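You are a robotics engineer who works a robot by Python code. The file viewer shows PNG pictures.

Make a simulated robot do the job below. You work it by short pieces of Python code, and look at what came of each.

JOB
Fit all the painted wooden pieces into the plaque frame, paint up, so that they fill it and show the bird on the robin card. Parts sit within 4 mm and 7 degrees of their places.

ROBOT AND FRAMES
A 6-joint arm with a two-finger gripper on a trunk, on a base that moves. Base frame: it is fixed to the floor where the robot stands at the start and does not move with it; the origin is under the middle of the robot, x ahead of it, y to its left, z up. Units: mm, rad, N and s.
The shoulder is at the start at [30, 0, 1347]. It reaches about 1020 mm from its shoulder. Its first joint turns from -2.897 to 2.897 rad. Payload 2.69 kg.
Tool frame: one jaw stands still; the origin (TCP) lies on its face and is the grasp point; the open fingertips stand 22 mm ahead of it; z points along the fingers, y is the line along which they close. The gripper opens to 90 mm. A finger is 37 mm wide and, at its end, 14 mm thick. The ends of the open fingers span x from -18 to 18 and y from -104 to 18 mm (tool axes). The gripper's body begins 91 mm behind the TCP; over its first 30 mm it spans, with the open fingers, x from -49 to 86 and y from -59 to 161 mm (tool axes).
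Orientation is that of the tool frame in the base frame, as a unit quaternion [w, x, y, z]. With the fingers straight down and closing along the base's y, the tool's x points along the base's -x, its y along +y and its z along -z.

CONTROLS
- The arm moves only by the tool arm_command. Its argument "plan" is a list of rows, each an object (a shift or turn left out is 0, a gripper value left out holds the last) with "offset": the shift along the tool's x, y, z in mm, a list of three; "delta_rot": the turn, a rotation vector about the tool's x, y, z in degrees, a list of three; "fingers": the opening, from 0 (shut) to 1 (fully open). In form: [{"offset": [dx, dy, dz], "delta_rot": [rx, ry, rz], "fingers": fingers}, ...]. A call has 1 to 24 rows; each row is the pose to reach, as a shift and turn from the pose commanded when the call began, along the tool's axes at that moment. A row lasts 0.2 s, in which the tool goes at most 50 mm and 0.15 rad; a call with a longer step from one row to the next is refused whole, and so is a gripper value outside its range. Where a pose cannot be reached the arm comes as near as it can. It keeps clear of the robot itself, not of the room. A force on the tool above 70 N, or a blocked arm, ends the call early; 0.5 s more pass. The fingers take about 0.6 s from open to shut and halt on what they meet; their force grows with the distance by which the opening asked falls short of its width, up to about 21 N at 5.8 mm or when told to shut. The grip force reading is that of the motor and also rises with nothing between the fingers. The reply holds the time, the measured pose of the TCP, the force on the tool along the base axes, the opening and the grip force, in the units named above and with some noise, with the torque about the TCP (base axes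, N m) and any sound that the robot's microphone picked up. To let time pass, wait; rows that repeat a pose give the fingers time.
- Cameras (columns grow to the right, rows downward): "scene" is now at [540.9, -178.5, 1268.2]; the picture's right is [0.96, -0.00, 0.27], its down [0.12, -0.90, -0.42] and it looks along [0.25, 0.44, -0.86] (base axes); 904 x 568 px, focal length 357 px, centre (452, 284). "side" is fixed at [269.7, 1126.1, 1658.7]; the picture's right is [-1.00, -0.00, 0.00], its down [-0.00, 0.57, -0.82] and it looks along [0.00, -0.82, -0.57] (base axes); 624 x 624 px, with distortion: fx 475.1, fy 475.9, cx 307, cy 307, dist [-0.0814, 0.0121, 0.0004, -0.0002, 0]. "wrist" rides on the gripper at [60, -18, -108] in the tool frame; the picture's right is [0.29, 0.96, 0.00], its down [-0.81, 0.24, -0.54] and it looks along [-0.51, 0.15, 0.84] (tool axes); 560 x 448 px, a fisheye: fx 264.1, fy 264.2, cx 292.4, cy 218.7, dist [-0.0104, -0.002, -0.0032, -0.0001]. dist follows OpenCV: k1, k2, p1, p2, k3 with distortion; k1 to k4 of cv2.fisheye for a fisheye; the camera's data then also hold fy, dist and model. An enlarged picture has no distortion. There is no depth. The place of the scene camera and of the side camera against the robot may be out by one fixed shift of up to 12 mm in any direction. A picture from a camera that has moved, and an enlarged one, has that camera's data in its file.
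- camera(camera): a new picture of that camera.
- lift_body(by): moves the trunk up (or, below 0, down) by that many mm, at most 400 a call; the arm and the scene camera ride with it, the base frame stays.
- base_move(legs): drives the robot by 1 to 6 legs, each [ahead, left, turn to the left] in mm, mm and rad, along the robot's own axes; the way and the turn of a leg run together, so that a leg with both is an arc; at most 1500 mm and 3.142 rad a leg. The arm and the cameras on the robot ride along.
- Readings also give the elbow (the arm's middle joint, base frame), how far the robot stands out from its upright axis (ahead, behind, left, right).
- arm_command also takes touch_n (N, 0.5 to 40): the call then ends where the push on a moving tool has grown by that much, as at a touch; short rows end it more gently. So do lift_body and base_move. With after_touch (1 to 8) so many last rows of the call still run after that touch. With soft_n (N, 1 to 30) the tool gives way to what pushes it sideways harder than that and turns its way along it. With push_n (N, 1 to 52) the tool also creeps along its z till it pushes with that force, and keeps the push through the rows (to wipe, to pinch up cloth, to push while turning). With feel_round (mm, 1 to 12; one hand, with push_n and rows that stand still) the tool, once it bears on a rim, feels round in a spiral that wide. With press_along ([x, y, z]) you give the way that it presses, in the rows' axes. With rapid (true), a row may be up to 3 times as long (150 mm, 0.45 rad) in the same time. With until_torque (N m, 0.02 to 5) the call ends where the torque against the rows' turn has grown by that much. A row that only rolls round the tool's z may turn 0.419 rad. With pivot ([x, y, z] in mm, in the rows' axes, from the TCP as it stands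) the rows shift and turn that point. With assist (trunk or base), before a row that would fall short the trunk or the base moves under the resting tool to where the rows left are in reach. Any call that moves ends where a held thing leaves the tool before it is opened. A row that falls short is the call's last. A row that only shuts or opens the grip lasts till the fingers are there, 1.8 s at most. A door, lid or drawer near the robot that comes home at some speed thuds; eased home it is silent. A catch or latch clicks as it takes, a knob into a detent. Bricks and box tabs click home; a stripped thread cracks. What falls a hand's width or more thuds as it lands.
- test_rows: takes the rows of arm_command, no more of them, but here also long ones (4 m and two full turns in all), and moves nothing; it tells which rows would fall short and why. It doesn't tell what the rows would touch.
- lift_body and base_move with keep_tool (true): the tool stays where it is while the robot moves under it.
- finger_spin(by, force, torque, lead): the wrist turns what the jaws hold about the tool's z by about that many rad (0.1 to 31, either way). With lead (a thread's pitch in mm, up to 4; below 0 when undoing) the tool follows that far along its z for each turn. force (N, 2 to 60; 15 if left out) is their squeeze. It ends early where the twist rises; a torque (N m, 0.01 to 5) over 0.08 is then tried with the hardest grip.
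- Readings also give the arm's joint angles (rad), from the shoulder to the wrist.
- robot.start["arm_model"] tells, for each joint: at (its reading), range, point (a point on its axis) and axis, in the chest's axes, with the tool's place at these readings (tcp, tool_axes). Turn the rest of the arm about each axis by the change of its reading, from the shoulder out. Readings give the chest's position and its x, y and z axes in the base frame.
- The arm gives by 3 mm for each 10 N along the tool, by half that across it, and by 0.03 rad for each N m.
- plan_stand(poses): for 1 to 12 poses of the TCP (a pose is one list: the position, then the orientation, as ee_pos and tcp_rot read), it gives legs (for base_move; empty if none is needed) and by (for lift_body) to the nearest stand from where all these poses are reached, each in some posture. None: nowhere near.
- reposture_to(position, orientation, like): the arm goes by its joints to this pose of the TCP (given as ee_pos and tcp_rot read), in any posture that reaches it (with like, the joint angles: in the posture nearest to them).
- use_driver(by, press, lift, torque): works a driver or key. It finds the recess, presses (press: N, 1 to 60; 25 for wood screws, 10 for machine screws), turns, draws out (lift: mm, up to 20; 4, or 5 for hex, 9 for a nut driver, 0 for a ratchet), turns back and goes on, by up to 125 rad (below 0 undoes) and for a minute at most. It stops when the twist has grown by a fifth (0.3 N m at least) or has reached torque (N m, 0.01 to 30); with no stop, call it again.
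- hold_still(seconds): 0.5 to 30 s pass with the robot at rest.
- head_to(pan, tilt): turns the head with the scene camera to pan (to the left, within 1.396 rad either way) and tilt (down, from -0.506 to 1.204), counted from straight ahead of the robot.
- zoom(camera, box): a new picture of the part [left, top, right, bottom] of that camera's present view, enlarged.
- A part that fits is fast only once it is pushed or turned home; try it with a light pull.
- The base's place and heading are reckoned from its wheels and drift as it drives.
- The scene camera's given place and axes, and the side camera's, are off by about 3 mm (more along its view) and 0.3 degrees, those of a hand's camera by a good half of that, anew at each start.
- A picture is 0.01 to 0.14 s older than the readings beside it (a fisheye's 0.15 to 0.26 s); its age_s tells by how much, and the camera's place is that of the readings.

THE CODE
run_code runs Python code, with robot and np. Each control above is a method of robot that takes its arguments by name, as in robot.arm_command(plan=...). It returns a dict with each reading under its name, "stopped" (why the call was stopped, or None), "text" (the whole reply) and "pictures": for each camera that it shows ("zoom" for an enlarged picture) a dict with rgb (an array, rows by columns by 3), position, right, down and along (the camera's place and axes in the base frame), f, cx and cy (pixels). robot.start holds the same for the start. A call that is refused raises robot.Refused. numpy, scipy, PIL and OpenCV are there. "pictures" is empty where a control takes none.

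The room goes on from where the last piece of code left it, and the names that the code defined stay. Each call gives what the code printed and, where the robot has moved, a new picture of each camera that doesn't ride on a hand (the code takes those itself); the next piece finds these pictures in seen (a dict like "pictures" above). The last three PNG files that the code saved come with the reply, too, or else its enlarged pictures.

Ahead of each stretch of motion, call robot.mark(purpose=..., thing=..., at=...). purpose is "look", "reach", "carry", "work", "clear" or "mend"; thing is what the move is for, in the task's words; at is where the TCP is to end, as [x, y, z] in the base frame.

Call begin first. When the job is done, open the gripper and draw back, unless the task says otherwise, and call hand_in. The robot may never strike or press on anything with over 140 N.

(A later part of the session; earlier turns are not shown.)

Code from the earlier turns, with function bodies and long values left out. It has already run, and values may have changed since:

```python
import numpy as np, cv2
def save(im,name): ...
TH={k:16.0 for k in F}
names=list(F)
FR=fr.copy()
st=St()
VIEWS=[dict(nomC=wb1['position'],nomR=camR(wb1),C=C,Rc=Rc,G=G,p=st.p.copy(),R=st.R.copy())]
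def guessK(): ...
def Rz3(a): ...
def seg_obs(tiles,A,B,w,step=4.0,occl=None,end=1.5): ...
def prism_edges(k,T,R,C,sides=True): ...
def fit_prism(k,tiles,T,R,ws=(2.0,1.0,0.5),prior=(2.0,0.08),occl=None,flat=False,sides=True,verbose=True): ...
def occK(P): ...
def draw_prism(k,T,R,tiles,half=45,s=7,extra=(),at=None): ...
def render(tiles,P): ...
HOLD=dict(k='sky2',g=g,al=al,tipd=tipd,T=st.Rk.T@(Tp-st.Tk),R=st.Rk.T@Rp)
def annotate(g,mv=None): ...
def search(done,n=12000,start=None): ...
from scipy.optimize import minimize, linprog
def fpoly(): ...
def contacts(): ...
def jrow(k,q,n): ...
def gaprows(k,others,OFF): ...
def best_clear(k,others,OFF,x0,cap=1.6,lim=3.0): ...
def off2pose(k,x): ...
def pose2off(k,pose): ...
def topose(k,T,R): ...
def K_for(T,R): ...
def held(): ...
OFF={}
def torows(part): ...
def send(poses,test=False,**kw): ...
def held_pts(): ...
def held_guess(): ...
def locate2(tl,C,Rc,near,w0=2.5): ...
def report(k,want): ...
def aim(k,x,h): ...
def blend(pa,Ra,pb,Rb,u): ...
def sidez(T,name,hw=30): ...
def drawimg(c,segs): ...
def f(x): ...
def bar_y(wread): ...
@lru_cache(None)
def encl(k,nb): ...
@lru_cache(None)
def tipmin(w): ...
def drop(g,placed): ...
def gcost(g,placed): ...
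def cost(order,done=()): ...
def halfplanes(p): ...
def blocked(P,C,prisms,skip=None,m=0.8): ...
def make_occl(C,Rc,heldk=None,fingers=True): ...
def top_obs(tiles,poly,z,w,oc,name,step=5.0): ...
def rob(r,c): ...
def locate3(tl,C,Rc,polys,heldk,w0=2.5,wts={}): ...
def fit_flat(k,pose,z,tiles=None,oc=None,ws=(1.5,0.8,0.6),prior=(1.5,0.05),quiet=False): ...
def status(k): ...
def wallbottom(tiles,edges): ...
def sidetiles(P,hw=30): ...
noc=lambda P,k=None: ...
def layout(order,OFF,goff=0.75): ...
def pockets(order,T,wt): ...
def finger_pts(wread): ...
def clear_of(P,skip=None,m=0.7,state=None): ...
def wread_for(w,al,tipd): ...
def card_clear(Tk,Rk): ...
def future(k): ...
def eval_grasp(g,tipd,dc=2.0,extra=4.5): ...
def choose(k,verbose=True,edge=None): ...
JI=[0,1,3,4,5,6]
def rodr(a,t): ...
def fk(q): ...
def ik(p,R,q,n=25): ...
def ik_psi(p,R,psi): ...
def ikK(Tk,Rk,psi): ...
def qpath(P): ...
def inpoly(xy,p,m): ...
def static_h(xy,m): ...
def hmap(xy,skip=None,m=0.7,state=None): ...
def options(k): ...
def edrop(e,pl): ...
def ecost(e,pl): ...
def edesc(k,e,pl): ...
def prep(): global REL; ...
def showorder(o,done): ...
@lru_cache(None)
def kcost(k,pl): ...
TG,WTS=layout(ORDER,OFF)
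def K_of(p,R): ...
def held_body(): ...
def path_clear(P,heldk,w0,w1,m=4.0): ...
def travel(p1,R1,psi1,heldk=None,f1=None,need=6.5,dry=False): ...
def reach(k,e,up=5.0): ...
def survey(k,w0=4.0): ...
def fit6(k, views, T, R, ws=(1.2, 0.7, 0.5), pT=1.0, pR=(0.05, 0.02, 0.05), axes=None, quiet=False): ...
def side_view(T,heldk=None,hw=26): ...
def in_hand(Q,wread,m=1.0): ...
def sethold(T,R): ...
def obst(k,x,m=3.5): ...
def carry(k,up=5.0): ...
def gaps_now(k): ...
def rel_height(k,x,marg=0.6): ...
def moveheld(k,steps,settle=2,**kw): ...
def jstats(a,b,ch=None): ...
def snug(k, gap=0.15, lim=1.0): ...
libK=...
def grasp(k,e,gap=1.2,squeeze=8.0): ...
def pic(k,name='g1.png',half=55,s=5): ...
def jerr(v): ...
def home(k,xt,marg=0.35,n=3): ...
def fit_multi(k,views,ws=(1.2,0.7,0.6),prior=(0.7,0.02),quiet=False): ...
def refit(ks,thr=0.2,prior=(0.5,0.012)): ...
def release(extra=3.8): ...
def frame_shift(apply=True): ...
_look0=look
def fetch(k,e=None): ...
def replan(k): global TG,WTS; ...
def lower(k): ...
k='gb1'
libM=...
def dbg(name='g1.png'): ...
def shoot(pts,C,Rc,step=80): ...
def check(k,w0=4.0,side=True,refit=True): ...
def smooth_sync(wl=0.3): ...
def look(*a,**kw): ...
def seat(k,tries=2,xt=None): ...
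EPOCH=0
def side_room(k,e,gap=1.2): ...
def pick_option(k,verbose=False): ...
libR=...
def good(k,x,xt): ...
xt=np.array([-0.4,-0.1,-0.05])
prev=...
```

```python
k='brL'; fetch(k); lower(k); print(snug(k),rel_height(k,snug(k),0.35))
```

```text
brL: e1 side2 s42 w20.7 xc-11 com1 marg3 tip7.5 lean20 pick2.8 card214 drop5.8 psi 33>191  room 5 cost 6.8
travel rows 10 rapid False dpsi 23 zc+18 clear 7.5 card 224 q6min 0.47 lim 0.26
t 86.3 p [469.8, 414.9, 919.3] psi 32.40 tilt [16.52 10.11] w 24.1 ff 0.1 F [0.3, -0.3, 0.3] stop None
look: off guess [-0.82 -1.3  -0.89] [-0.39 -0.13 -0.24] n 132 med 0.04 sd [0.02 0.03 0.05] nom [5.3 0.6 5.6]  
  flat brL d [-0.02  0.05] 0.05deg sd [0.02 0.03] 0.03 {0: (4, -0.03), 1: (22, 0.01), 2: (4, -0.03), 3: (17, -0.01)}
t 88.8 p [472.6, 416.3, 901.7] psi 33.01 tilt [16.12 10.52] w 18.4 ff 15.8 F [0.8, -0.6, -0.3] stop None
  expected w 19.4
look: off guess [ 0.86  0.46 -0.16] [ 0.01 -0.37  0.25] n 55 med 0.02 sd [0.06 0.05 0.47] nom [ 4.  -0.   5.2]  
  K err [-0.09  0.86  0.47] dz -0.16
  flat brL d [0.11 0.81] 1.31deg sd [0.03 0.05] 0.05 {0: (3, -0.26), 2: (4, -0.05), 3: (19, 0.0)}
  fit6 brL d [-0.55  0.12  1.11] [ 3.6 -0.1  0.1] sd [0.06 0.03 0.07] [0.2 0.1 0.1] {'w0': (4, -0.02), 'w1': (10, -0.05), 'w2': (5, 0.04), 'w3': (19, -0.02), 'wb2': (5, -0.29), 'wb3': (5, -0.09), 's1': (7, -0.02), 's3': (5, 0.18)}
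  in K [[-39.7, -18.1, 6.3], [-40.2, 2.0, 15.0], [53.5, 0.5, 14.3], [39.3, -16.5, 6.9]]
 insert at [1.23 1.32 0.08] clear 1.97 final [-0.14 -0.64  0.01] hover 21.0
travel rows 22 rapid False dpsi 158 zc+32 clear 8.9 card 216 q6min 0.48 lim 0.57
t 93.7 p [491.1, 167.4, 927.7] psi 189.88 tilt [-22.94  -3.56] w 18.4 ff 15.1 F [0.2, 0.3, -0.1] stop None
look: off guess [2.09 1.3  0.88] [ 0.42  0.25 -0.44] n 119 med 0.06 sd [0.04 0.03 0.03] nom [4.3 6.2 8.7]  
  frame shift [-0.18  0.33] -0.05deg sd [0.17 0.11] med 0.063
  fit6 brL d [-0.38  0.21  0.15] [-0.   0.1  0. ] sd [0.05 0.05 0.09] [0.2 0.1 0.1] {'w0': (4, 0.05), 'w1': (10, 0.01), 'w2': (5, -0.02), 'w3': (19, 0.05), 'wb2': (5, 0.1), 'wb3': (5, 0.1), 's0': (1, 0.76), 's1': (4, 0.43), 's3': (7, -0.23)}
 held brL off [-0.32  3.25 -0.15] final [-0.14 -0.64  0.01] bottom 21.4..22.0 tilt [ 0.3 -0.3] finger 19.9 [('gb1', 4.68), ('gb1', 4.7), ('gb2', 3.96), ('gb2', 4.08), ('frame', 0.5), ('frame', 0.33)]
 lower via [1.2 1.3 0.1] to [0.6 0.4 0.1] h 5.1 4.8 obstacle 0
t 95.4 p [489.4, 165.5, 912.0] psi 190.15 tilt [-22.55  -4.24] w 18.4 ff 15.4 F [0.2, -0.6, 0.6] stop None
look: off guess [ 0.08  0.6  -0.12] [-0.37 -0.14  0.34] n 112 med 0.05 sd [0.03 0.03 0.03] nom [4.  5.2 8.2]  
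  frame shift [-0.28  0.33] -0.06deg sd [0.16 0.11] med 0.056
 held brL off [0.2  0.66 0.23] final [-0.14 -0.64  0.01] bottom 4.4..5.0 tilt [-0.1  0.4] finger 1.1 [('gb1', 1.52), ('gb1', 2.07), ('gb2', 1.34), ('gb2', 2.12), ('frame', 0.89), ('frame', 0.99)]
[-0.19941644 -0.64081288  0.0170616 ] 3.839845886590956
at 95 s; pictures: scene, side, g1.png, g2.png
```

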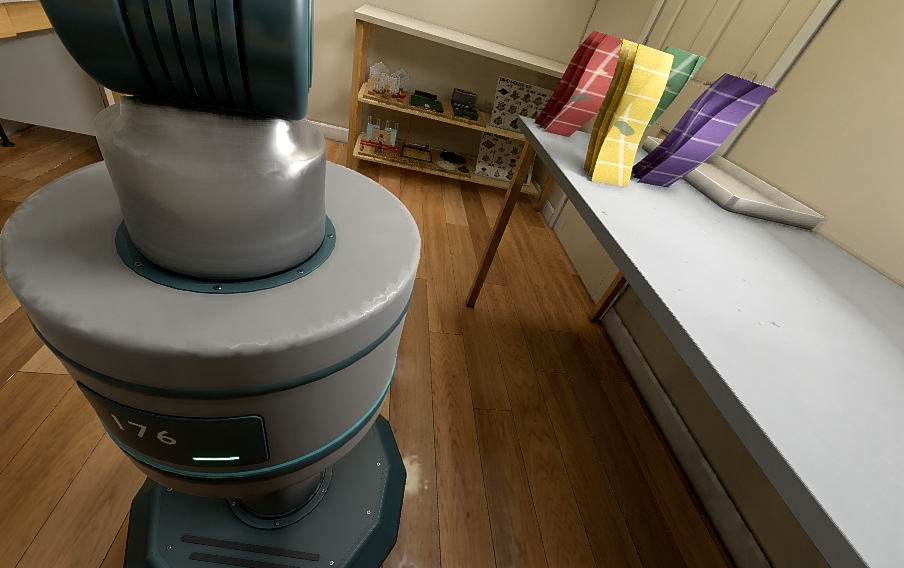

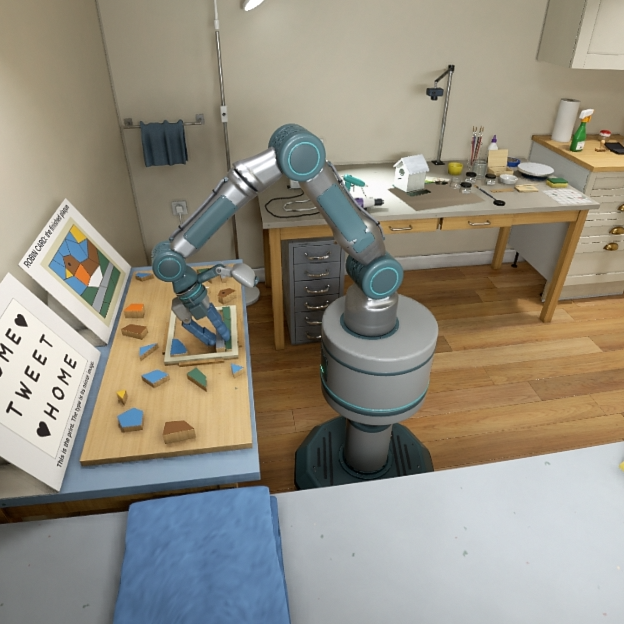

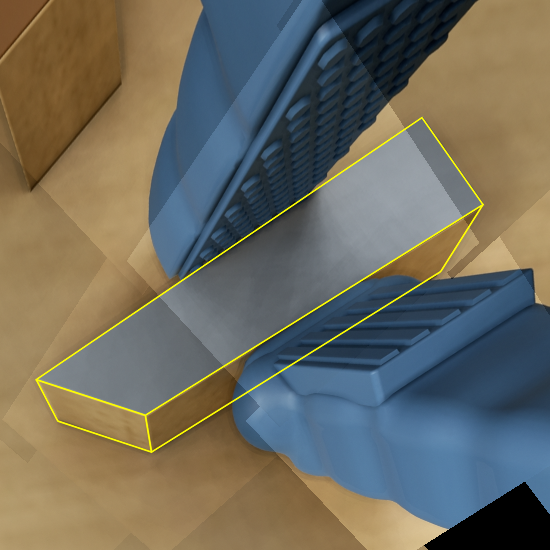

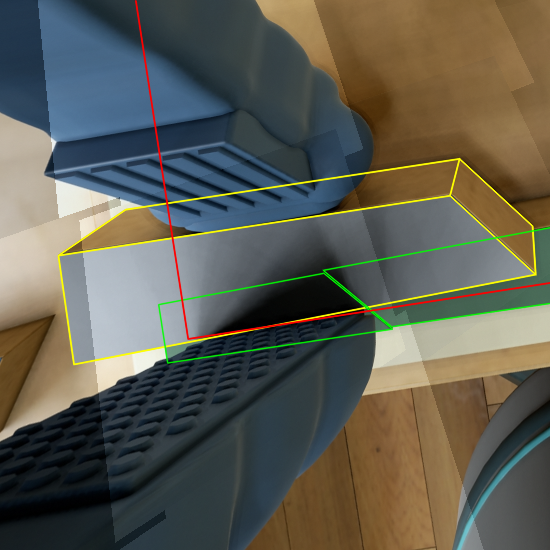

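```python
libS=r'''
def look(*a,**kw):
    Tk=(kw.get('guess') or guessK())[0]; near=np.linalg.norm(Tk[:2]-FR[1:3])<115 and (HOLD.get('k') is None and kw.get('skip') and kw['skip'][0] in OFF or kw.get('heldk'))
    if near: kw['wts']={**{j:0.35 for j in names if j not in OFF},**kw.get('wts',{})}
    _look0(*a,**kw); VIEWS[-1]['epoch']=EPOCH
    if near: frame_shift()
    smooth_sync()
'''
open('libS.py','w').write(libS); exec(libS)
libM=libM.replace("    if big or not apply: print","    if (big and sd_[6:8].max()<0.1) or not apply: print").replace("def look(*a,**kw):\n    _look0(*a,**kw); frame_shift()\n",""); exec(libM)
seat(k,xt=snug(k)+[-0.1,-0.15,0])
```

```text
takes 1.56 from the pieces to come 
t 96.5 p [489.3, 164.6, 911.9] psi 190.22 tilt [-22.58  -3.93] w 18.4 ff 16.3 F [-0.4, 0.0, 0.3] stop None
look: off guess [ 0.15 -0.9  -0.13] [ 0.05 -0.06  0.39] n 114 med 0.08 sd [0.04 0.05 0.03] nom [5.1 5.  7.4] {'gb3': (12, 0.2)} 
 held brL off [ 0.48 -1.01  0.22] final [-0.14 -0.64  0.01] bottom 3.7..3.8 tilt [-0.1 -0.1] finger 0.2 [('gb1', -0.14), ('gb1', 0.39), ('gb2', -0.34), ('gb2', 0.42), ('frame', 1.18), ('frame', 1.27)]
  takes 0.51 from the pieces to come 
t 97.4 p [487.2, 167.1, 909.8] psi 189.83 tilt [-22.75  -3.69] w 18.4 ff 15.5 F [0.7, -0.2, -0.2] stop None
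look: off guess [-0.06 -0.36 -0.39] [-0.04  0.08 -0.09] n 114 med 0.09 sd [0.04 0.05 0.03] nom [5.2 4.1 6.4] {'gb3': (12, 0.26)} 
 held brL off [-0.23 -0.87 -0.03] final [-0.14 -0.64  0.01] bottom 3.4..3.5 tilt [0.1 0. ] finger -0.0 [('gb1', 0.38), ('gb1', 0.57), ('gb2', -0.17), ('gb2', 0.16), ('frame', 0.56), ('frame', 0.47)]
  takes 0.11 from the pieces to come 
t 98.4 p [487.2, 166.8, 909.5] psi 189.71 tilt [-22.75  -3.84] w 22.5 ff 0.1 F [0.2, 0.4, 0.4] stop None
look: off guess [-0.31  0.06  0.16] [-0.03 -0.02 -0.03] n 117 med 0.07 sd [0.05 0.05 0.04] nom [4.7 4.6 7.1]  
  fit brL d [-0.17  0.38] 0.24deg sd [0.01 0.04] 0.03 {'w0': (4, -0.05), 'w1': (20, 0.04), 'w2': (4, -0.06), 'w3': (19, 0.04)}
  moved gb3 [0.58 0.1  0.17] -> [0.22 0.27 0.2 ] sd [0.05 0.06] n 15
  moved gb2 [-1.54 -0.39 -0.25] -> [-1.56 -0.69 -0.05] sd [0.02 0.07] n 29
  placed brL off [-0.63 -0.98  0.1 ] target [-0.14 -0.64  0.01] gaps [('gb1', 0.1), ('gb1', 0.47), ('gb2', 0.36), ('gb2', 0.57), ('frame', 0.12), ('frame', 0.12)]
  lie: dz -0.14 tilt [0.5 0. ] med 0.02 n 72
at 98 s; pictures: scene, side, g3.png
```

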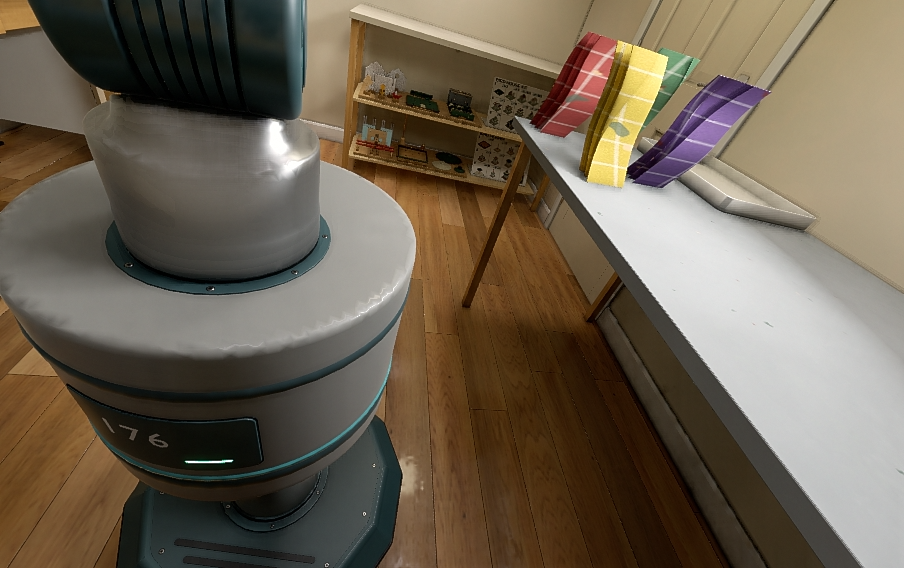

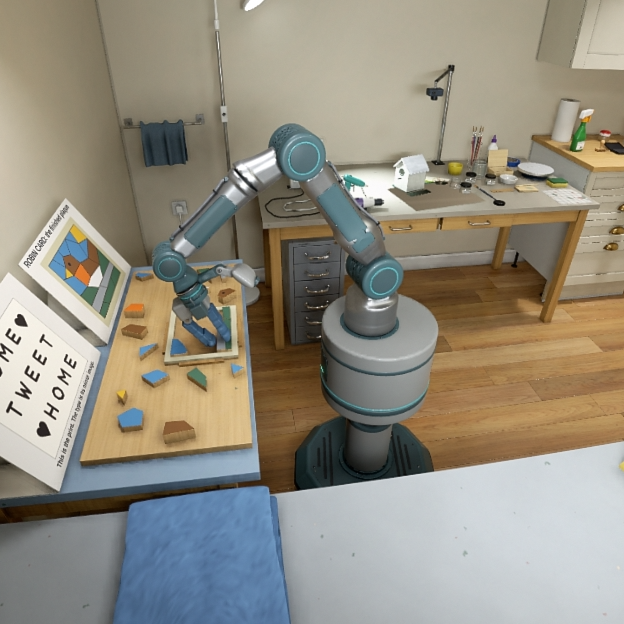

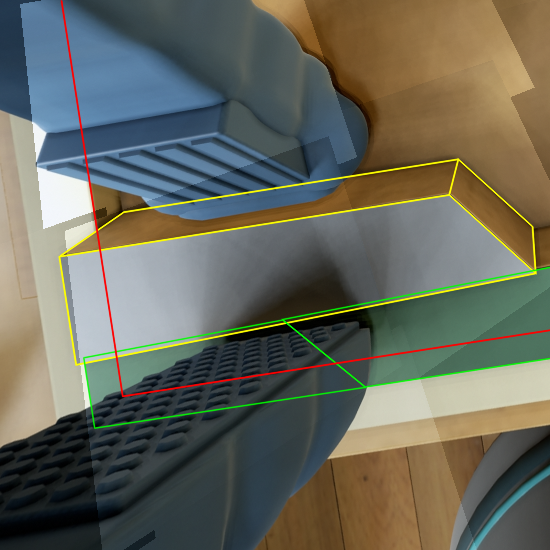

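```python
k='brR'; fetch(k); refit([j for j in OFF if j in st.res and len(st.res[j])>12]); lower(k); print(snug(k),rel_height(k,snug(k),0.35))
```

```text
brR: e1 side2 s42 w17.0 xc-11 com-0 marg3 tip9.5 lean19 pick2.6 card249 drop7.7 psi 16>191  room 5 cost 8.3
travel rows 19 rapid True dpsi -174 zc+23 clear 12.1 card 232 q6min 0.59 lim 0.50
t 103.5 p [546.9, -195.6, 918.5] psi 15.90 tilt [18.29  5.3 ] w 21.1 ff 0.0 F [0.3, 0.1, -0.3] stop None
look: off guess [-2.42 -0.08  0.46] [-0.    0.21  0.02] n 142 med 0.06 sd [0.02 0.04 0.05] nom [4.4 2.7 8. ]  
  flat brR d [-0.06  0.2 ] 0.01deg sd [0.02 0.05] 0.03 {0: (4, 0.07), 1: (22, 0.0), 2: (2, 0.07), 3: (26, -0.01)}
t 105.9 p [548.5, -195.0, 898.5] psi 15.99 tilt [18.65  5.44] w 15.3 ff 15.4 F [0.1, 0.0, -0.1] stop None
  expected w 16.0
look: off guess [ 0.52  0.76 -0.31] [ 0.22 -0.24 -0.02] n 115 med 0.05 sd [0.03 0.03 0.05] nom [4.6 4.3 7.8] {'fout': (11, 0.54)} 
  K err [0.59 0.57 0.53] dz -0.31
  flat brR d [0.6  0.19] 0.62deg sd [0.02 0.05] 0.03 {0: (4, 0.09), 1: (10, -0.59), 2: (2, 0.01), 3: (26, -0.03)}
  fit6 brR d [ 0.06 -0.51 -0.55] [ 4.3  0.1 -0. ] sd [0.05 0.04 0.08] [0.2 0.1 0.1] {'w0': (4, -0.01), 'w1': (10, -0.05), 'w2': (2, -0.0), 'w3': (26, -0.04), 'wb3': (10, -0.09), 's1': (7, -0.01), 's2': (2, -0.03), 's3': (13, 0.1)}
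  in K [[-55.1, -15.1, 3.4], [-41.0, 1.8, 11.0], [53.0, 0.9, 10.6], [53.4, -12.4, 4.7]]
Traceback (most recent call last):
  File "code85", line 1, in <module>
    k='brR'; fetch(k); refit([j for j in OFF if j in st.res and len(st.res[j])>12]); lower(k); print(snug(k),rel_height(k,snug(k),0.35))
             ~~~~~^^^
RuntimeError: odd grasp
at 106 s; pictures: scene, side, 1420_zoom.png, 1421_zoom.png, 1422_zoom.png
```

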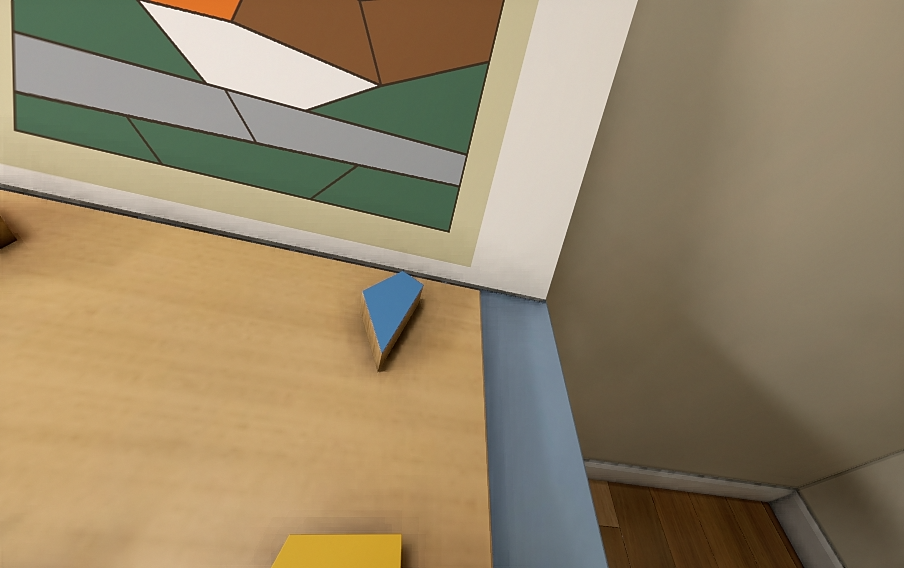

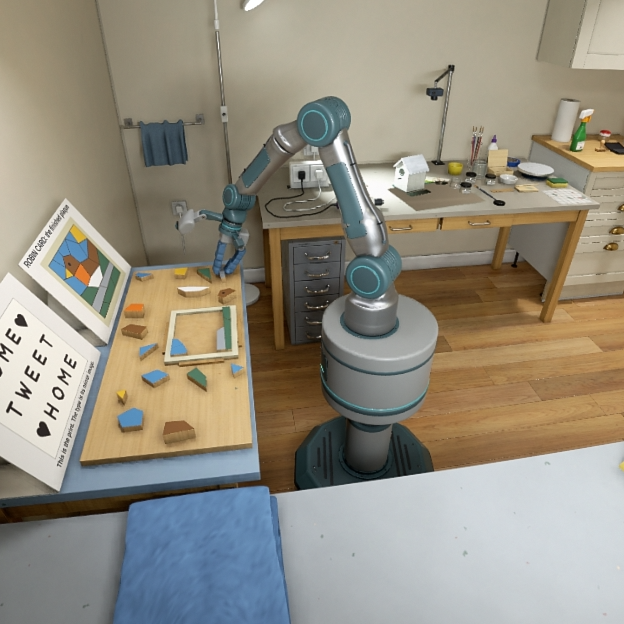

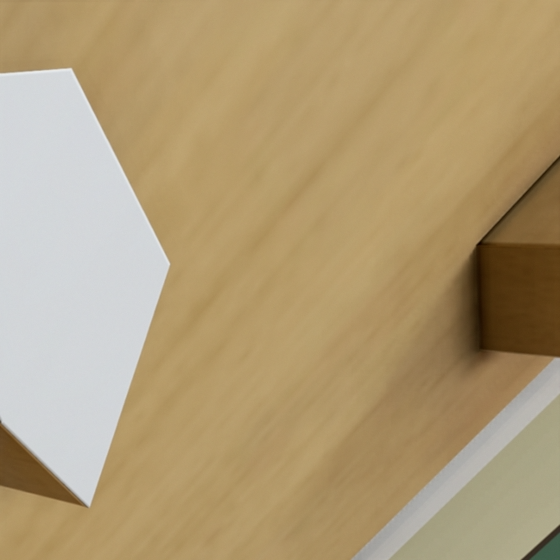

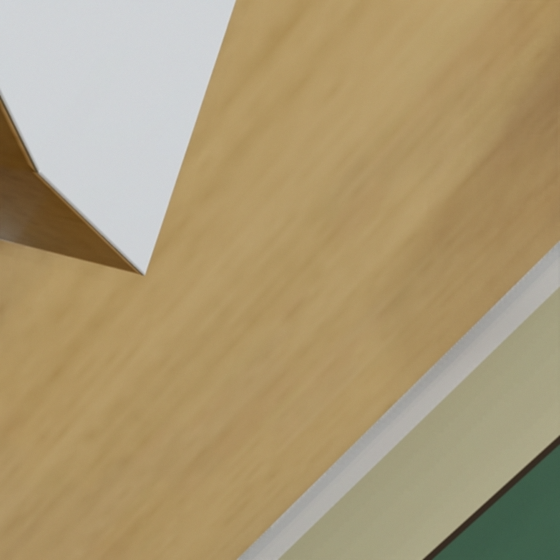

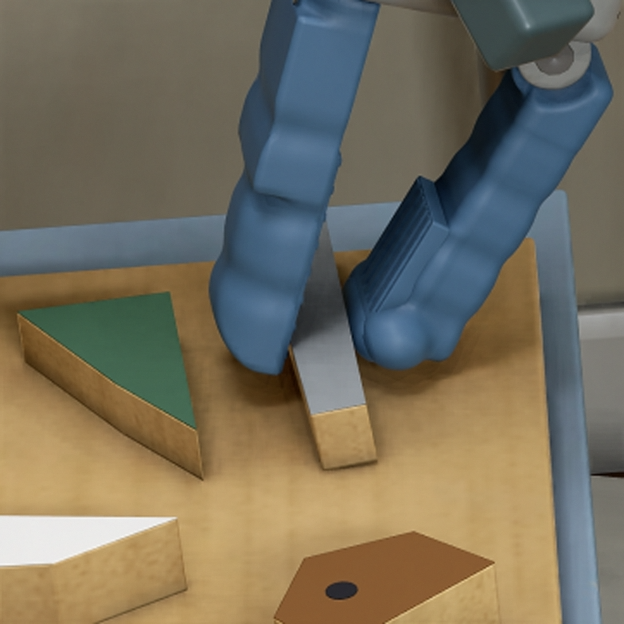

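```python
libK=libK.replace(".max()>4:",".max()>6.5:"); exec(libK)
carry(k); st.last=check(k); pic(k,'g2.png',half=70,s=4.5); refit([j for j in OFF if j in st.res and len(st.res[j])>12]); lower(k); print(snug(k),rel_height(k,snug(k),0.35))
```

```text
insert at [-1.2   2.07 -0.04] clear 1.97 final [-0.26 -0.38  0.37] hover 23.0
travel rows 19 rapid True dpsi 175 zc+32 clear 8.2 card 235 q6min 0.54 lim 0.47
t 111.0 p [508.7, 73.2, 925.7] psi 189.91 tilt [-23.16  -4.24] w 15.3 ff 15.7 F [0.1, 0.4, -1.1] stop None
look: off guess [ 2.14  0.87 -0.27] [-0.21 -0.05 -0.18] n 164 med 0.08 sd [0.05 0.02 0.03] nom [4.5 7.7 7.9] {'head': (12, 0.41)} 
  frame shift [-0.27  0.11] -0.05deg sd [0.03 0.05] med 0.072
  fit6 brR d [0.01 0.23 0.22] [ 0.1 -0.3  0.2] sd [0.05 0.05 0.09] [0.2 0.1 0.1] {'w0': (2, 0.08), 'w1': (10, -0.0), 'w2': (2, -0.0), 'w3': (26, 0.01), 'wb3': (10, 0.07), 's0': (4, -0.41), 's1': (5, 0.44), 's3': (11, -0.19)}
 held brR off [-1.7   4.12 -0.23] final [-0.26 -0.38  0.37] bottom 22.4..22.6 tilt [-0.1 -0.1] finger 17.3 [('brL', 2.98), ('brL', 3.23), ('gb2', 5.86), ('gb2', 5.56), ('gb3', 4.72), ('gb3', 3.93), ('frame', 2.5), ('frame', 2.44)]
  moved gb1 [-0.66 -0.66 -0.05] -> [-0.93 -0.77  0.07] sd [0.03 0.09] n 17
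 lower via [-1.2  2.1 -0. ] to [-0.7  0.8  0.2] h 8.6 8.3 obstacle 0
t 112.6 p [507.3, 71.9, 911.8] psi 190.91 tilt [-23.18  -4.69] w 15.3 ff 15.9 F [0.4, 0.1, -0.8] stop None
look: off guess [ 0.59 -0.89  0.09] [0.05 0.09 0.2 ] n 144 med 0.08 sd [0.04 0.02 0.03] nom [4.4 5.8 9. ] {'head': (12, 0.57)} 
  frame shift [-0.3   0.15] -0.09deg sd [0.03 0.06] med 0.059
  refit med 0.053
 held brR off [0.23 1.21 0.32] final [-0.26 -0.38  0.37] bottom 8.4..8.5 tilt [ 0.1 -0. ] finger 1.4 [('brL', 2.33), ('brL', 2.16), ('gb2', 2.11), ('gb2', 2.63), ('gb3', 1.8), ('gb3', 1.91), ('frame', 0.46), ('frame', 0.66)]
[-0.19227278 -0.4812199   0.45629607] 7.3767507798055245
at 113 s; pictures: scene, side, g2.png
```

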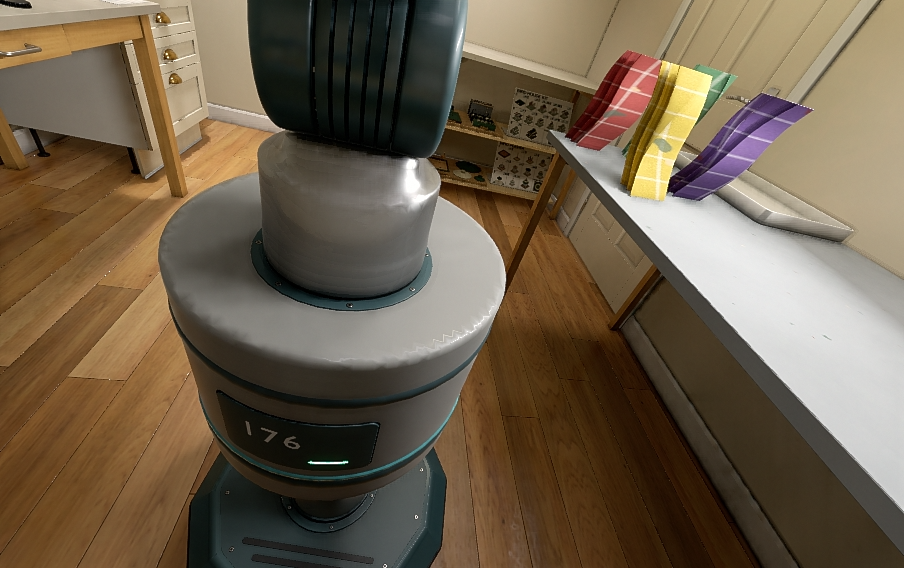

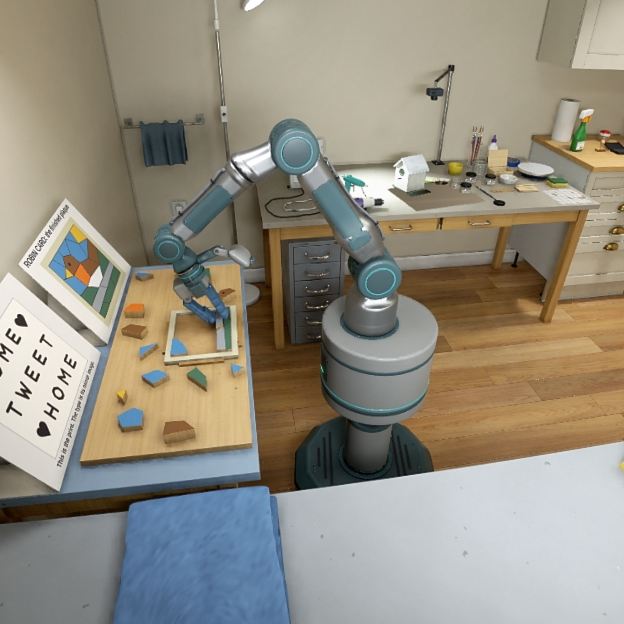

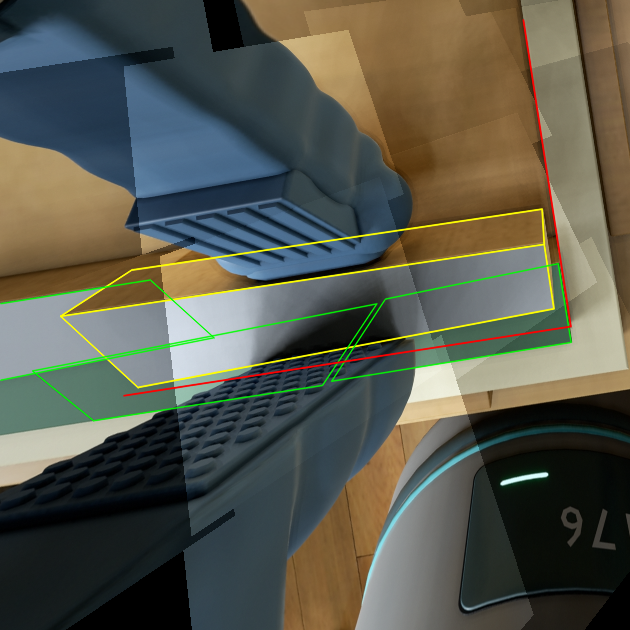

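```python
xt=np.array([-0.5,-1.35,0.0]); x,b,gp=home(k,xt,marg=0.3,n=3); print(st.r['contact_force'])
if x[1]<-0.7 and abs(x[2])<0.35 and good(k,x,xt): print(release()); pic(k,'g3.png',half=70,s=4.5)
```

```text
t 113.7 p [503.1, 72.9, 912.2] psi 190.23 tilt [-22.77  -4.36] w 15.3 ff 15.6 F [1.2, 0.4, -1.1] stop None
look: off guess [ 0.11 -0.77  0.69] [ 0.03 -0.35  0.07] n 133 med 0.05 sd [0.04 0.02 0.03] nom [4.  6.8 7.5]  
 held brR off [ 0.28 -1.19  0.04] final [-0.26 -0.38  0.37] bottom 8.0..8.1 tilt [-0.3 -0. ] finger 0.9 [('brL', 1.04), ('brL', 1.09), ('gb2', 0.11), ('gb2', 0.21), ('gb3', -0.63), ('gb3', -0.98), ('frame', 0.48), ('frame', 0.55)]
[1.2, 0.4, -1.1]
  takes 0.62 from the pieces to come gap to what it is not yet beside 0.48
at 114 s; pictures: scene, side, 1529_zoom.png, 1530_zoom.png, 1531_zoom.png
```

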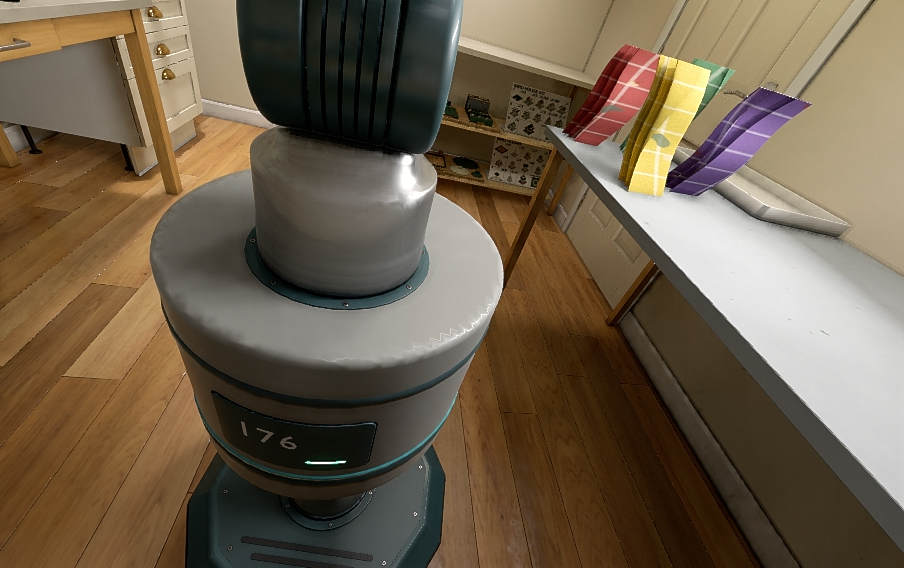

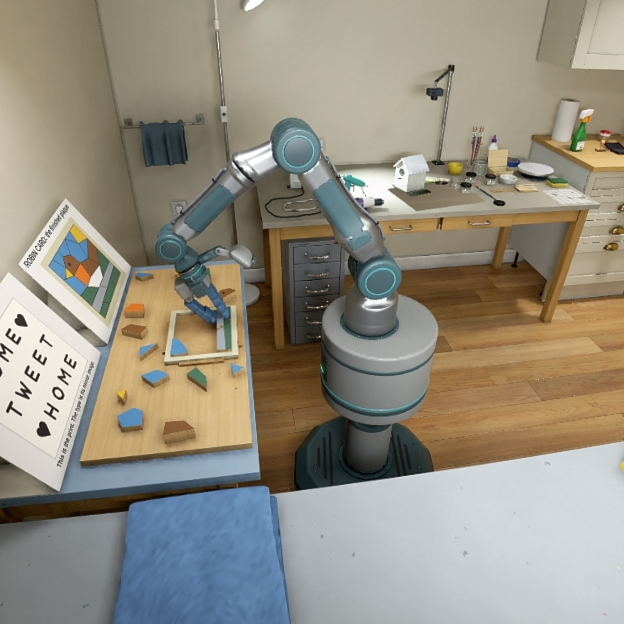

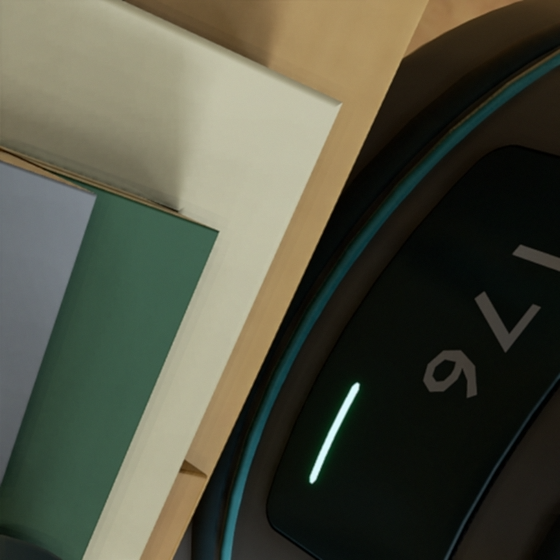

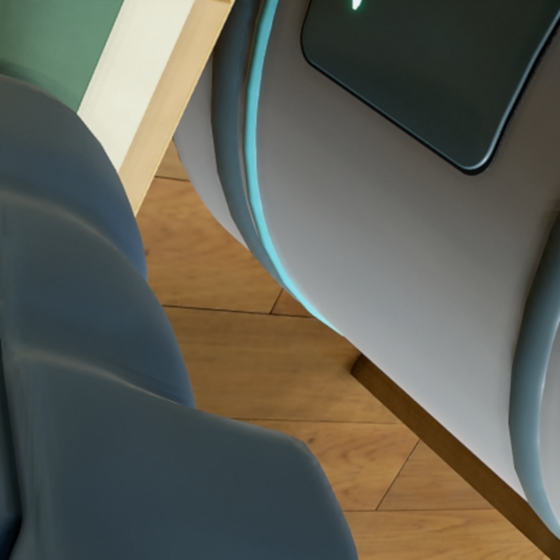

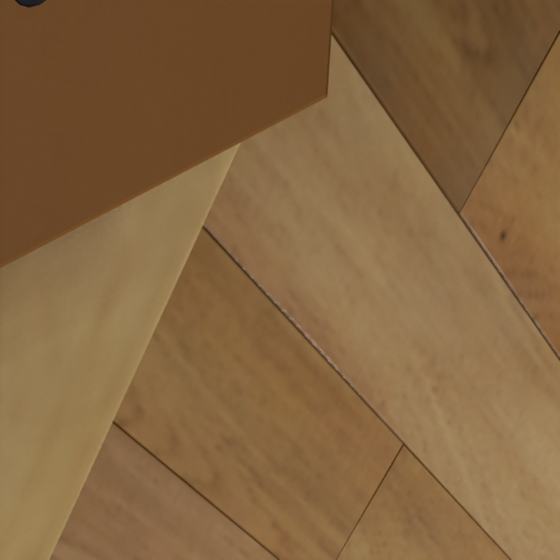

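```python
libT=r'''
def future_rows(k):
    A,b,lab=gaprows(k,set(names)-set(OFF)-{k},TG); m=np.array([l!='frame' for l in lab],bool); return A[m],b[m]
def snug(k,gap=0.12):
    A,b,_=gaprows(k,set(OFF),OFF); x0=TG[k]
    if len(b)==0 or WTS[k]: return x0
    F_,fb=future_rows(k)
    s=minimize(lambda x:((A@x+b-gap)**2).sum()+0.5*((x-x0)**2).sum()+8*(np.minimum(F_@(x-x0),0)**2).sum(),x0,constraints=dict(type='ineq',fun=lambda x:A@x+b-min(gap,(A@x0+b).min())),method='SLSQP'); return s.x
def good(k,x,xt):
    Fa,Fb=future_rows(k); loss=-(Fa@(x-TG[k])).min() if len(Fb) else 0
    A,b,lab=gaprows(k,set(OFF),OFF); gp=A@x+b; bm=st.last[1].max()
    loose=[g_ for g_,l in zip(gp,lab) if bm>(8 if l=='frame' else TH[l])-0.4]
    print('  takes %.2f from the pieces to come'%loss,'' if not loose else 'gap to what it is not yet beside %.2f'%min(loose))
    return loss<0.45 and np.abs(x-xt).max()<1.6 and st.last[1].min()<rel_height(k,x)+1.6 and (not loose or min(loose)>0.6)
'''
open('libT.py','w').write(libT); exec(libT)
xt=np.array([-0.45,-1.3,0.0]); moveheld(k,[(xt,7.4),(xt,7.0)]); st.last=check(k,w0=1.5,refit=False)
if good(k,st.last[0],xt): print(release()); pic(k,'g3.png',half=70,s=4.5)
```

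```text
t 114.6 p [503.6, 73.2, 910.7] psi 190.20 tilt [-23.28  -4.64] w 15.3 ff 16.2 F [1.9, 0.3, -0.3] stop None
look: off guess [ 0.05 -0.4   0.09] [-0.02  0.03  0.01] n 135 med 0.07 sd [0.04 0.02 0.03] nom [4.6 5.9 8.6]  
 held brR off [-0.04 -1.33  0.  ] final [-0.26 -0.38  0.37] bottom 7.1..7.1 tilt [0. 0.] finger 0.1 [('brL', 0.72), ('brL', 0.79), ('gb2', 0.03), ('gb2', 0.08), ('gb3', -0.76), ('gb3', -1.17), ('frame', 0.81), ('frame', 0.86)]
  takes -0.27 from the pieces to come 
t 115.6 p [503.3, 72.8, 910.5] psi 190.15 tilt [-23.29  -4.46] w 18.8 ff 0.0 F [0.1, 0.2, 0.2] stop None
look: off guess [-0.12 -0.67 -0.09] [-0.05  0.14  0.05] n 141 med 0.09 sd [0.06 0.02 0.04] nom [5.  6.  8.4] {'head': (10, 0.46)} 
  frame shift [-0.35 -0.04] -0.04deg sd [0.04 0.08] med 0.060
  refit med 0.059
  fit brR d [1.21 0.57] 0.17deg sd [0.01 0.05] 0.02 {'w0': (4, 0.08), 'w1': (22, -0.01), 'w2': (2, 0.1), 'w3': (26, 0.02)}
  moved gb3 [0.22 0.27 0.2 ] -> [ 0.32 -0.74 -0.03] sd [0.06 0.04] n 10
  moved brL [-0.63 -0.98  0.1 ] -> [-0.32 -0.96  0.09] sd [0.02 0.05] n 49
  placed brR off [-0.42 -0.04  0.09] target [-0.26 -0.38  0.37] gaps [('brL', 0.92), ('brL', 0.92), ('gb2', 1.2), ('gb2', 1.38), ('gb3', 1.41), ('gb3', 1.52), ('frame', 1.16), ('frame', 1.26)]
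  lie: dz -0.11 tilt [ 0.1 -0.3] med 0.02 n 86
True
at 116 s; pictures: scene, side, g3.png
```

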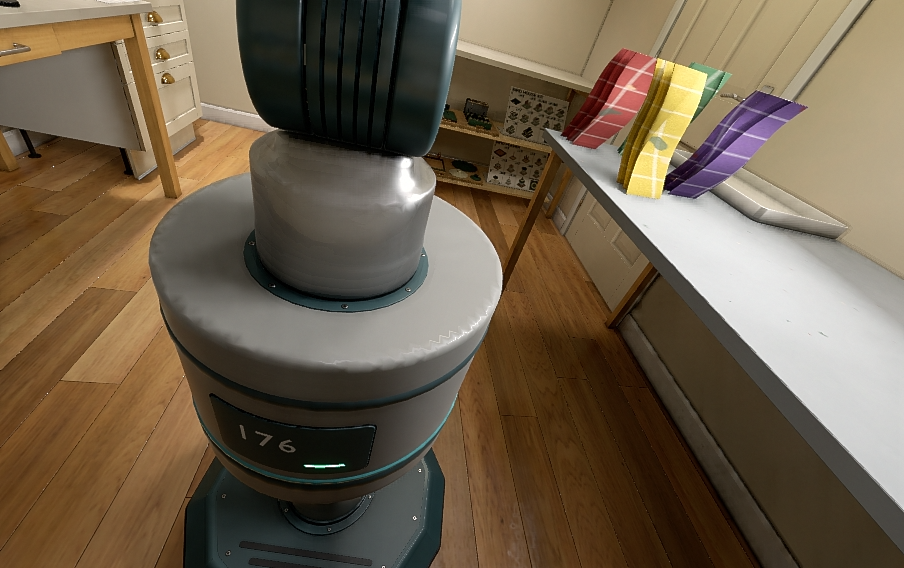

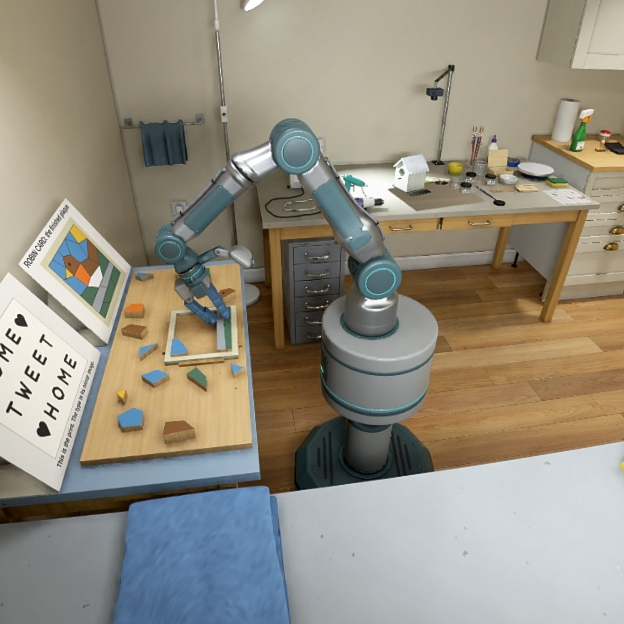

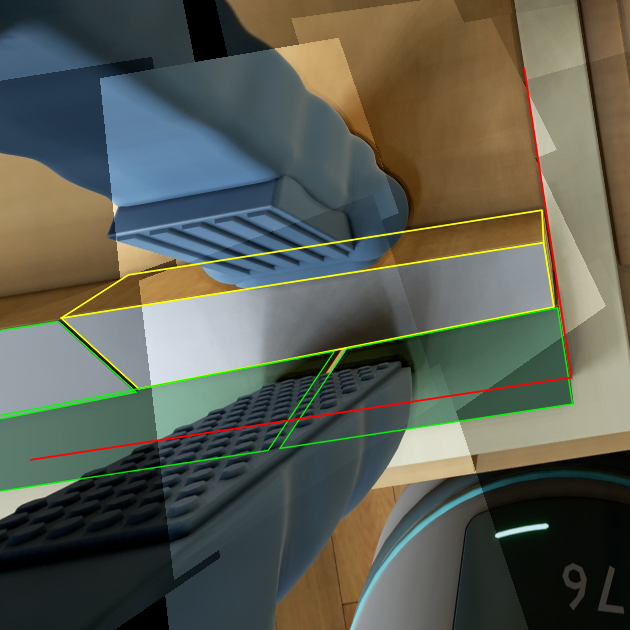

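```python
k='grR'; fetch(k); refit([j for j in OFF if j in st.res and len(st.res[j])>12]); lower(k); print(snug(k),rel_height(k,snug(k),0.35))
```

```text
grR: e2F vert0 s20 w36.4 xc2 com-15 marg12 tip5.5 lean14 pick2.2 card226 drop8.0 psi 222>216  room 5 cost 9.6
travel rows 10 rapid False dpsi 32 zc+21 clear 6.9 card 233 q6min 1.12 lim 0.51
t 118.9 p [588.6, -207.6, 921.8] psi 221.76 tilt [-10.32  -8.84] w 39.7 ff 0.1 F [0.1, 0.4, 0.1] stop None
look: off guess [-0.9  -0.45 -0.07] [ 0.58 -0.38  0.05] n 81 med 0.03 sd [0.05 0.03 0.07] nom [2.  5.8 6. ]  
  flat grR d [-0.03  0.01] -0.03deg sd [0.02 0.02] 0.04 {0: (17, -0.02), 1: (9, -0.01), 2: (11, -0.02), 3: (7, -0.01)}
t 121.7 p [590.6, -206.6, 900.1] psi 221.70 tilt [-10.61  -9.2 ] w 35.0 ff 20.3 F [-0.3, -0.1, 0.2] stop None
  expected w 35.4
look: off guess [0.29 1.05 0.62] [-0.4   0.25 -0.14] n 30 med 0.04 sd [0.08 0.09 0.7 ] nom [1.4 8.4 8.4]  
  K err [-0.59 -0.75 -0.82] dz 0.62
  flat grR d [-0.79 -0.18] -0.37deg sd [0.02 0.03] 0.04 {0: (16, 0.03), 1: (8, 0.03), 2: (11, -0.01), 3: (7, 0.11)}
  fit6 grR d [ 0.46 -0.15 -0.91] [ 1.1  0.6 -0.1] sd [0.06 0.03 0.13] [0.3 0.2 0. ] {'w0': (16, 0.0), 'w1': (8, -0.02), 'w2': (11, -0.02), 'w3': (7, 0.06), 'wb1': (9, 0.14), 's0': (16, 0.08), 's2': (2, 0.17), 's3': (7, -0.11)}
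  in K [[-62.6, -30.5, 6.9], [3.6, 1.8, 15.1], [22.0, -33.2, 5.4], [-28.1, -33.5, 5.8]]
 insert at [-1.19  1.41  0.09] clear 1.97 final [ 0.19 -0.11  0.06] hover 23.0
travel rows 10 rapid False dpsi -6 zc+32 clear 8.8 card 228 q6min 1.08 lim 0.53
t 124.8 p [527.6, 30.3, 928.3] psi 215.82 tilt [-12.92  -8.55] w 35.0 ff 21.0 F [-0.2, -0.9, 0.2] stop None
look: off guess [-0.53  1.94 -0.75] [-0.07  0.21  0.11] n 200 med 0.06 sd [0.04 0.02 0.03] nom [5.5 7.1 8. ] {'belly': (5, 0.32)} 
  fit6 grR d [0.15 0.09 0.11] [-0.2 -0.1 -0.2] sd [0.04 0.02 0.07] [0.2 0.1 0. ] {'w0': (16, 0.01), 'w1': (8, 0.06), 'w2': (11, 0.04), 'w3': (7, 0.02), 'wb1': (9, 0.02), 's0': (16, 0.08), 's1': (7, -0.08), 's2': (2, -0.3), 's3': (7, -0.36)}
 held grR off [-3.01  0.94  0.25] final [ 0.19 -0.11  0.06] bottom 21.9..22.2 tilt [0.4 0.1] finger 14.8 [('brR', 1.24), ('brR', 1.64), ('frame', 3.71), ('frame', 3.98)]
  moved gb2 [-1.56 -0.69 -0.05] -> [-1.28 -0.68 -0.09] sd [0.03 0.07] n 23
 lower via [-1.2  1.4  0.1] to [-0.4  0.6  0.1] h 9.0 8.7 obstacle 0
t 126.3 p [528.4, 27.3, 914.5] psi 215.71 tilt [-12.53  -8.24] w 35.0 ff 20.6 F [0.7, 0.1, -0.2] stop None
look: off guess [ 1.   -1.14  0.96] [0.11 0.06 0.32] n 181 med 0.05 sd [0.04 0.02 0.03] nom [4.  6.8 7.7] {'belly': (6, 0.27)} 
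 held grR off [0.77 1.28 0.25] final [ 0.19 -0.11  0.06] bottom 9.7..9.8 tilt [ 0.1 -0.1] finger 2.3 [('brR', 1.58), ('brR', 1.98), ('frame', -0.07), ('frame', 0.2)]
[ 0.57776982 -0.37476374  0.08260185] 7.76758029691789
at 126 s; pictures: scene, side, g1.png, g2.png
```

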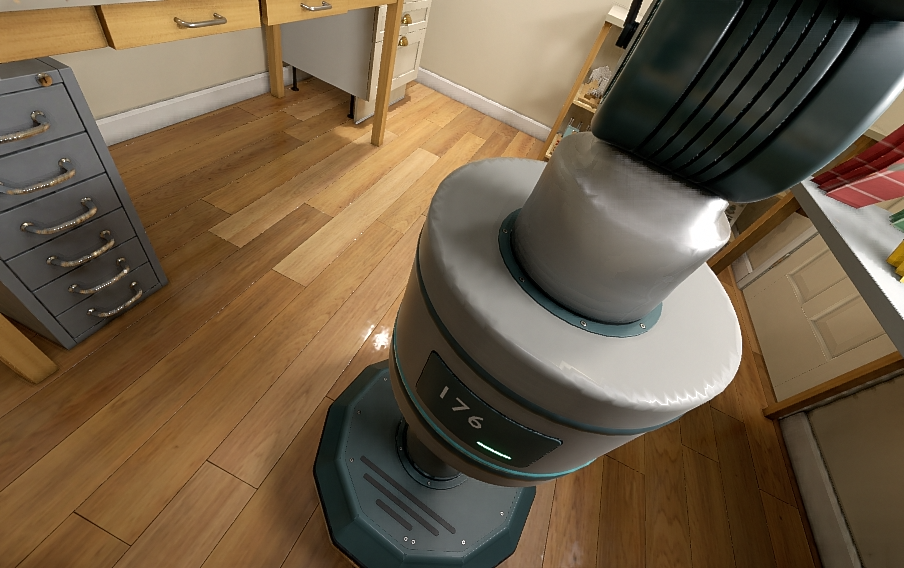

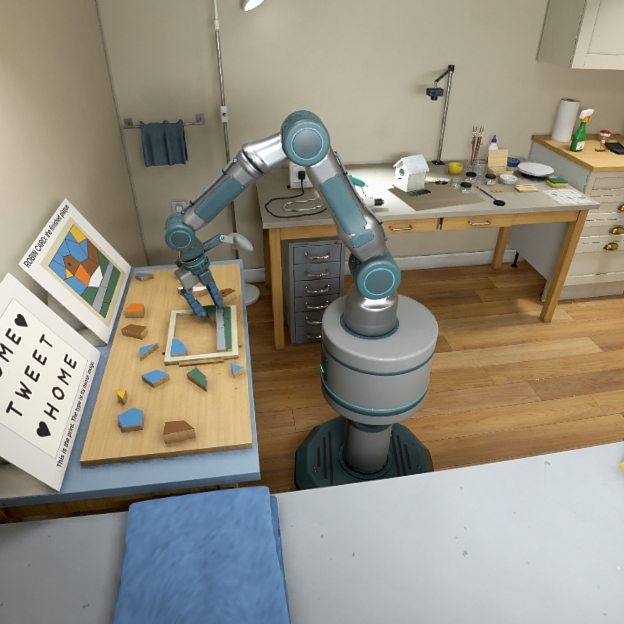

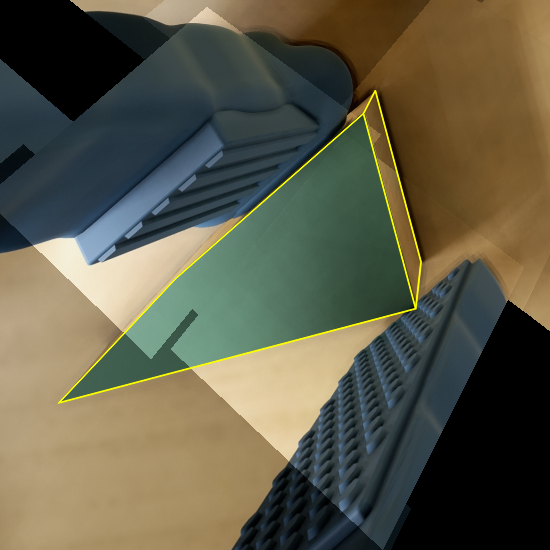

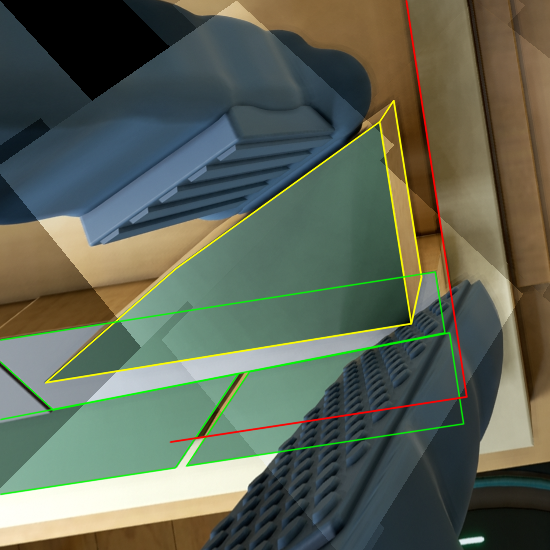

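```python
xt=np.array([-0.1,-1.9,0.0]); moveheld(k,[([0.0,0.4,0.1],9.2),([-0.15,-0.6,0],8.2),([-0.1,-1.5,0],7.7),(xt,7.6)]); st.last=check(k,w0=1.5,refit=False); refit(['brR','gb3','gb2','brL']); gaps_now(k); good(k,st.last[0],xt); pic(k,'g2.png')
```

```text
t 127.8 p [526.5, 27.6, 912.3] psi 215.19 tilt [-12.57  -8.19] w 35.0 ff 20.6 F [2.0, -0.7, 0.5] stop None
look: off guess [ 0.25 -1.04 -0.18] [ 0.13  0.05 -0.03] n 161 med 0.05 sd [0.04 0.02 0.03] nom [2.8 5.3 8.4] {'belly': (6, 0.25)} 
 held grR off [ 0.9  -1.82 -0.02] final [ 0.19 -0.11  0.06] bottom 7.4..7.6 tilt [ 0.1 -0.1] finger -0.0 [('brR', -1.08), ('brR', -1.35), ('frame', -0.08), ('frame', -0.18)]
  moved brR [-0.42 -0.04  0.09] -> [-0.29 -1.42 -0.12] sd [0.03 0.07] n 27
 held grR off [ 0.9  -1.82 -0.02] final [ 0.19 -0.11  0.06] bottom 7.4..7.6 tilt [ 0.1 -0.1] finger -0.0 [('brR', 0.14), ('brR', 0.4), ('frame', -0.08), ('frame', -0.18)]
  takes -1.71 from the pieces to come
at 128 s; pictures: scene, side, g2.png
```

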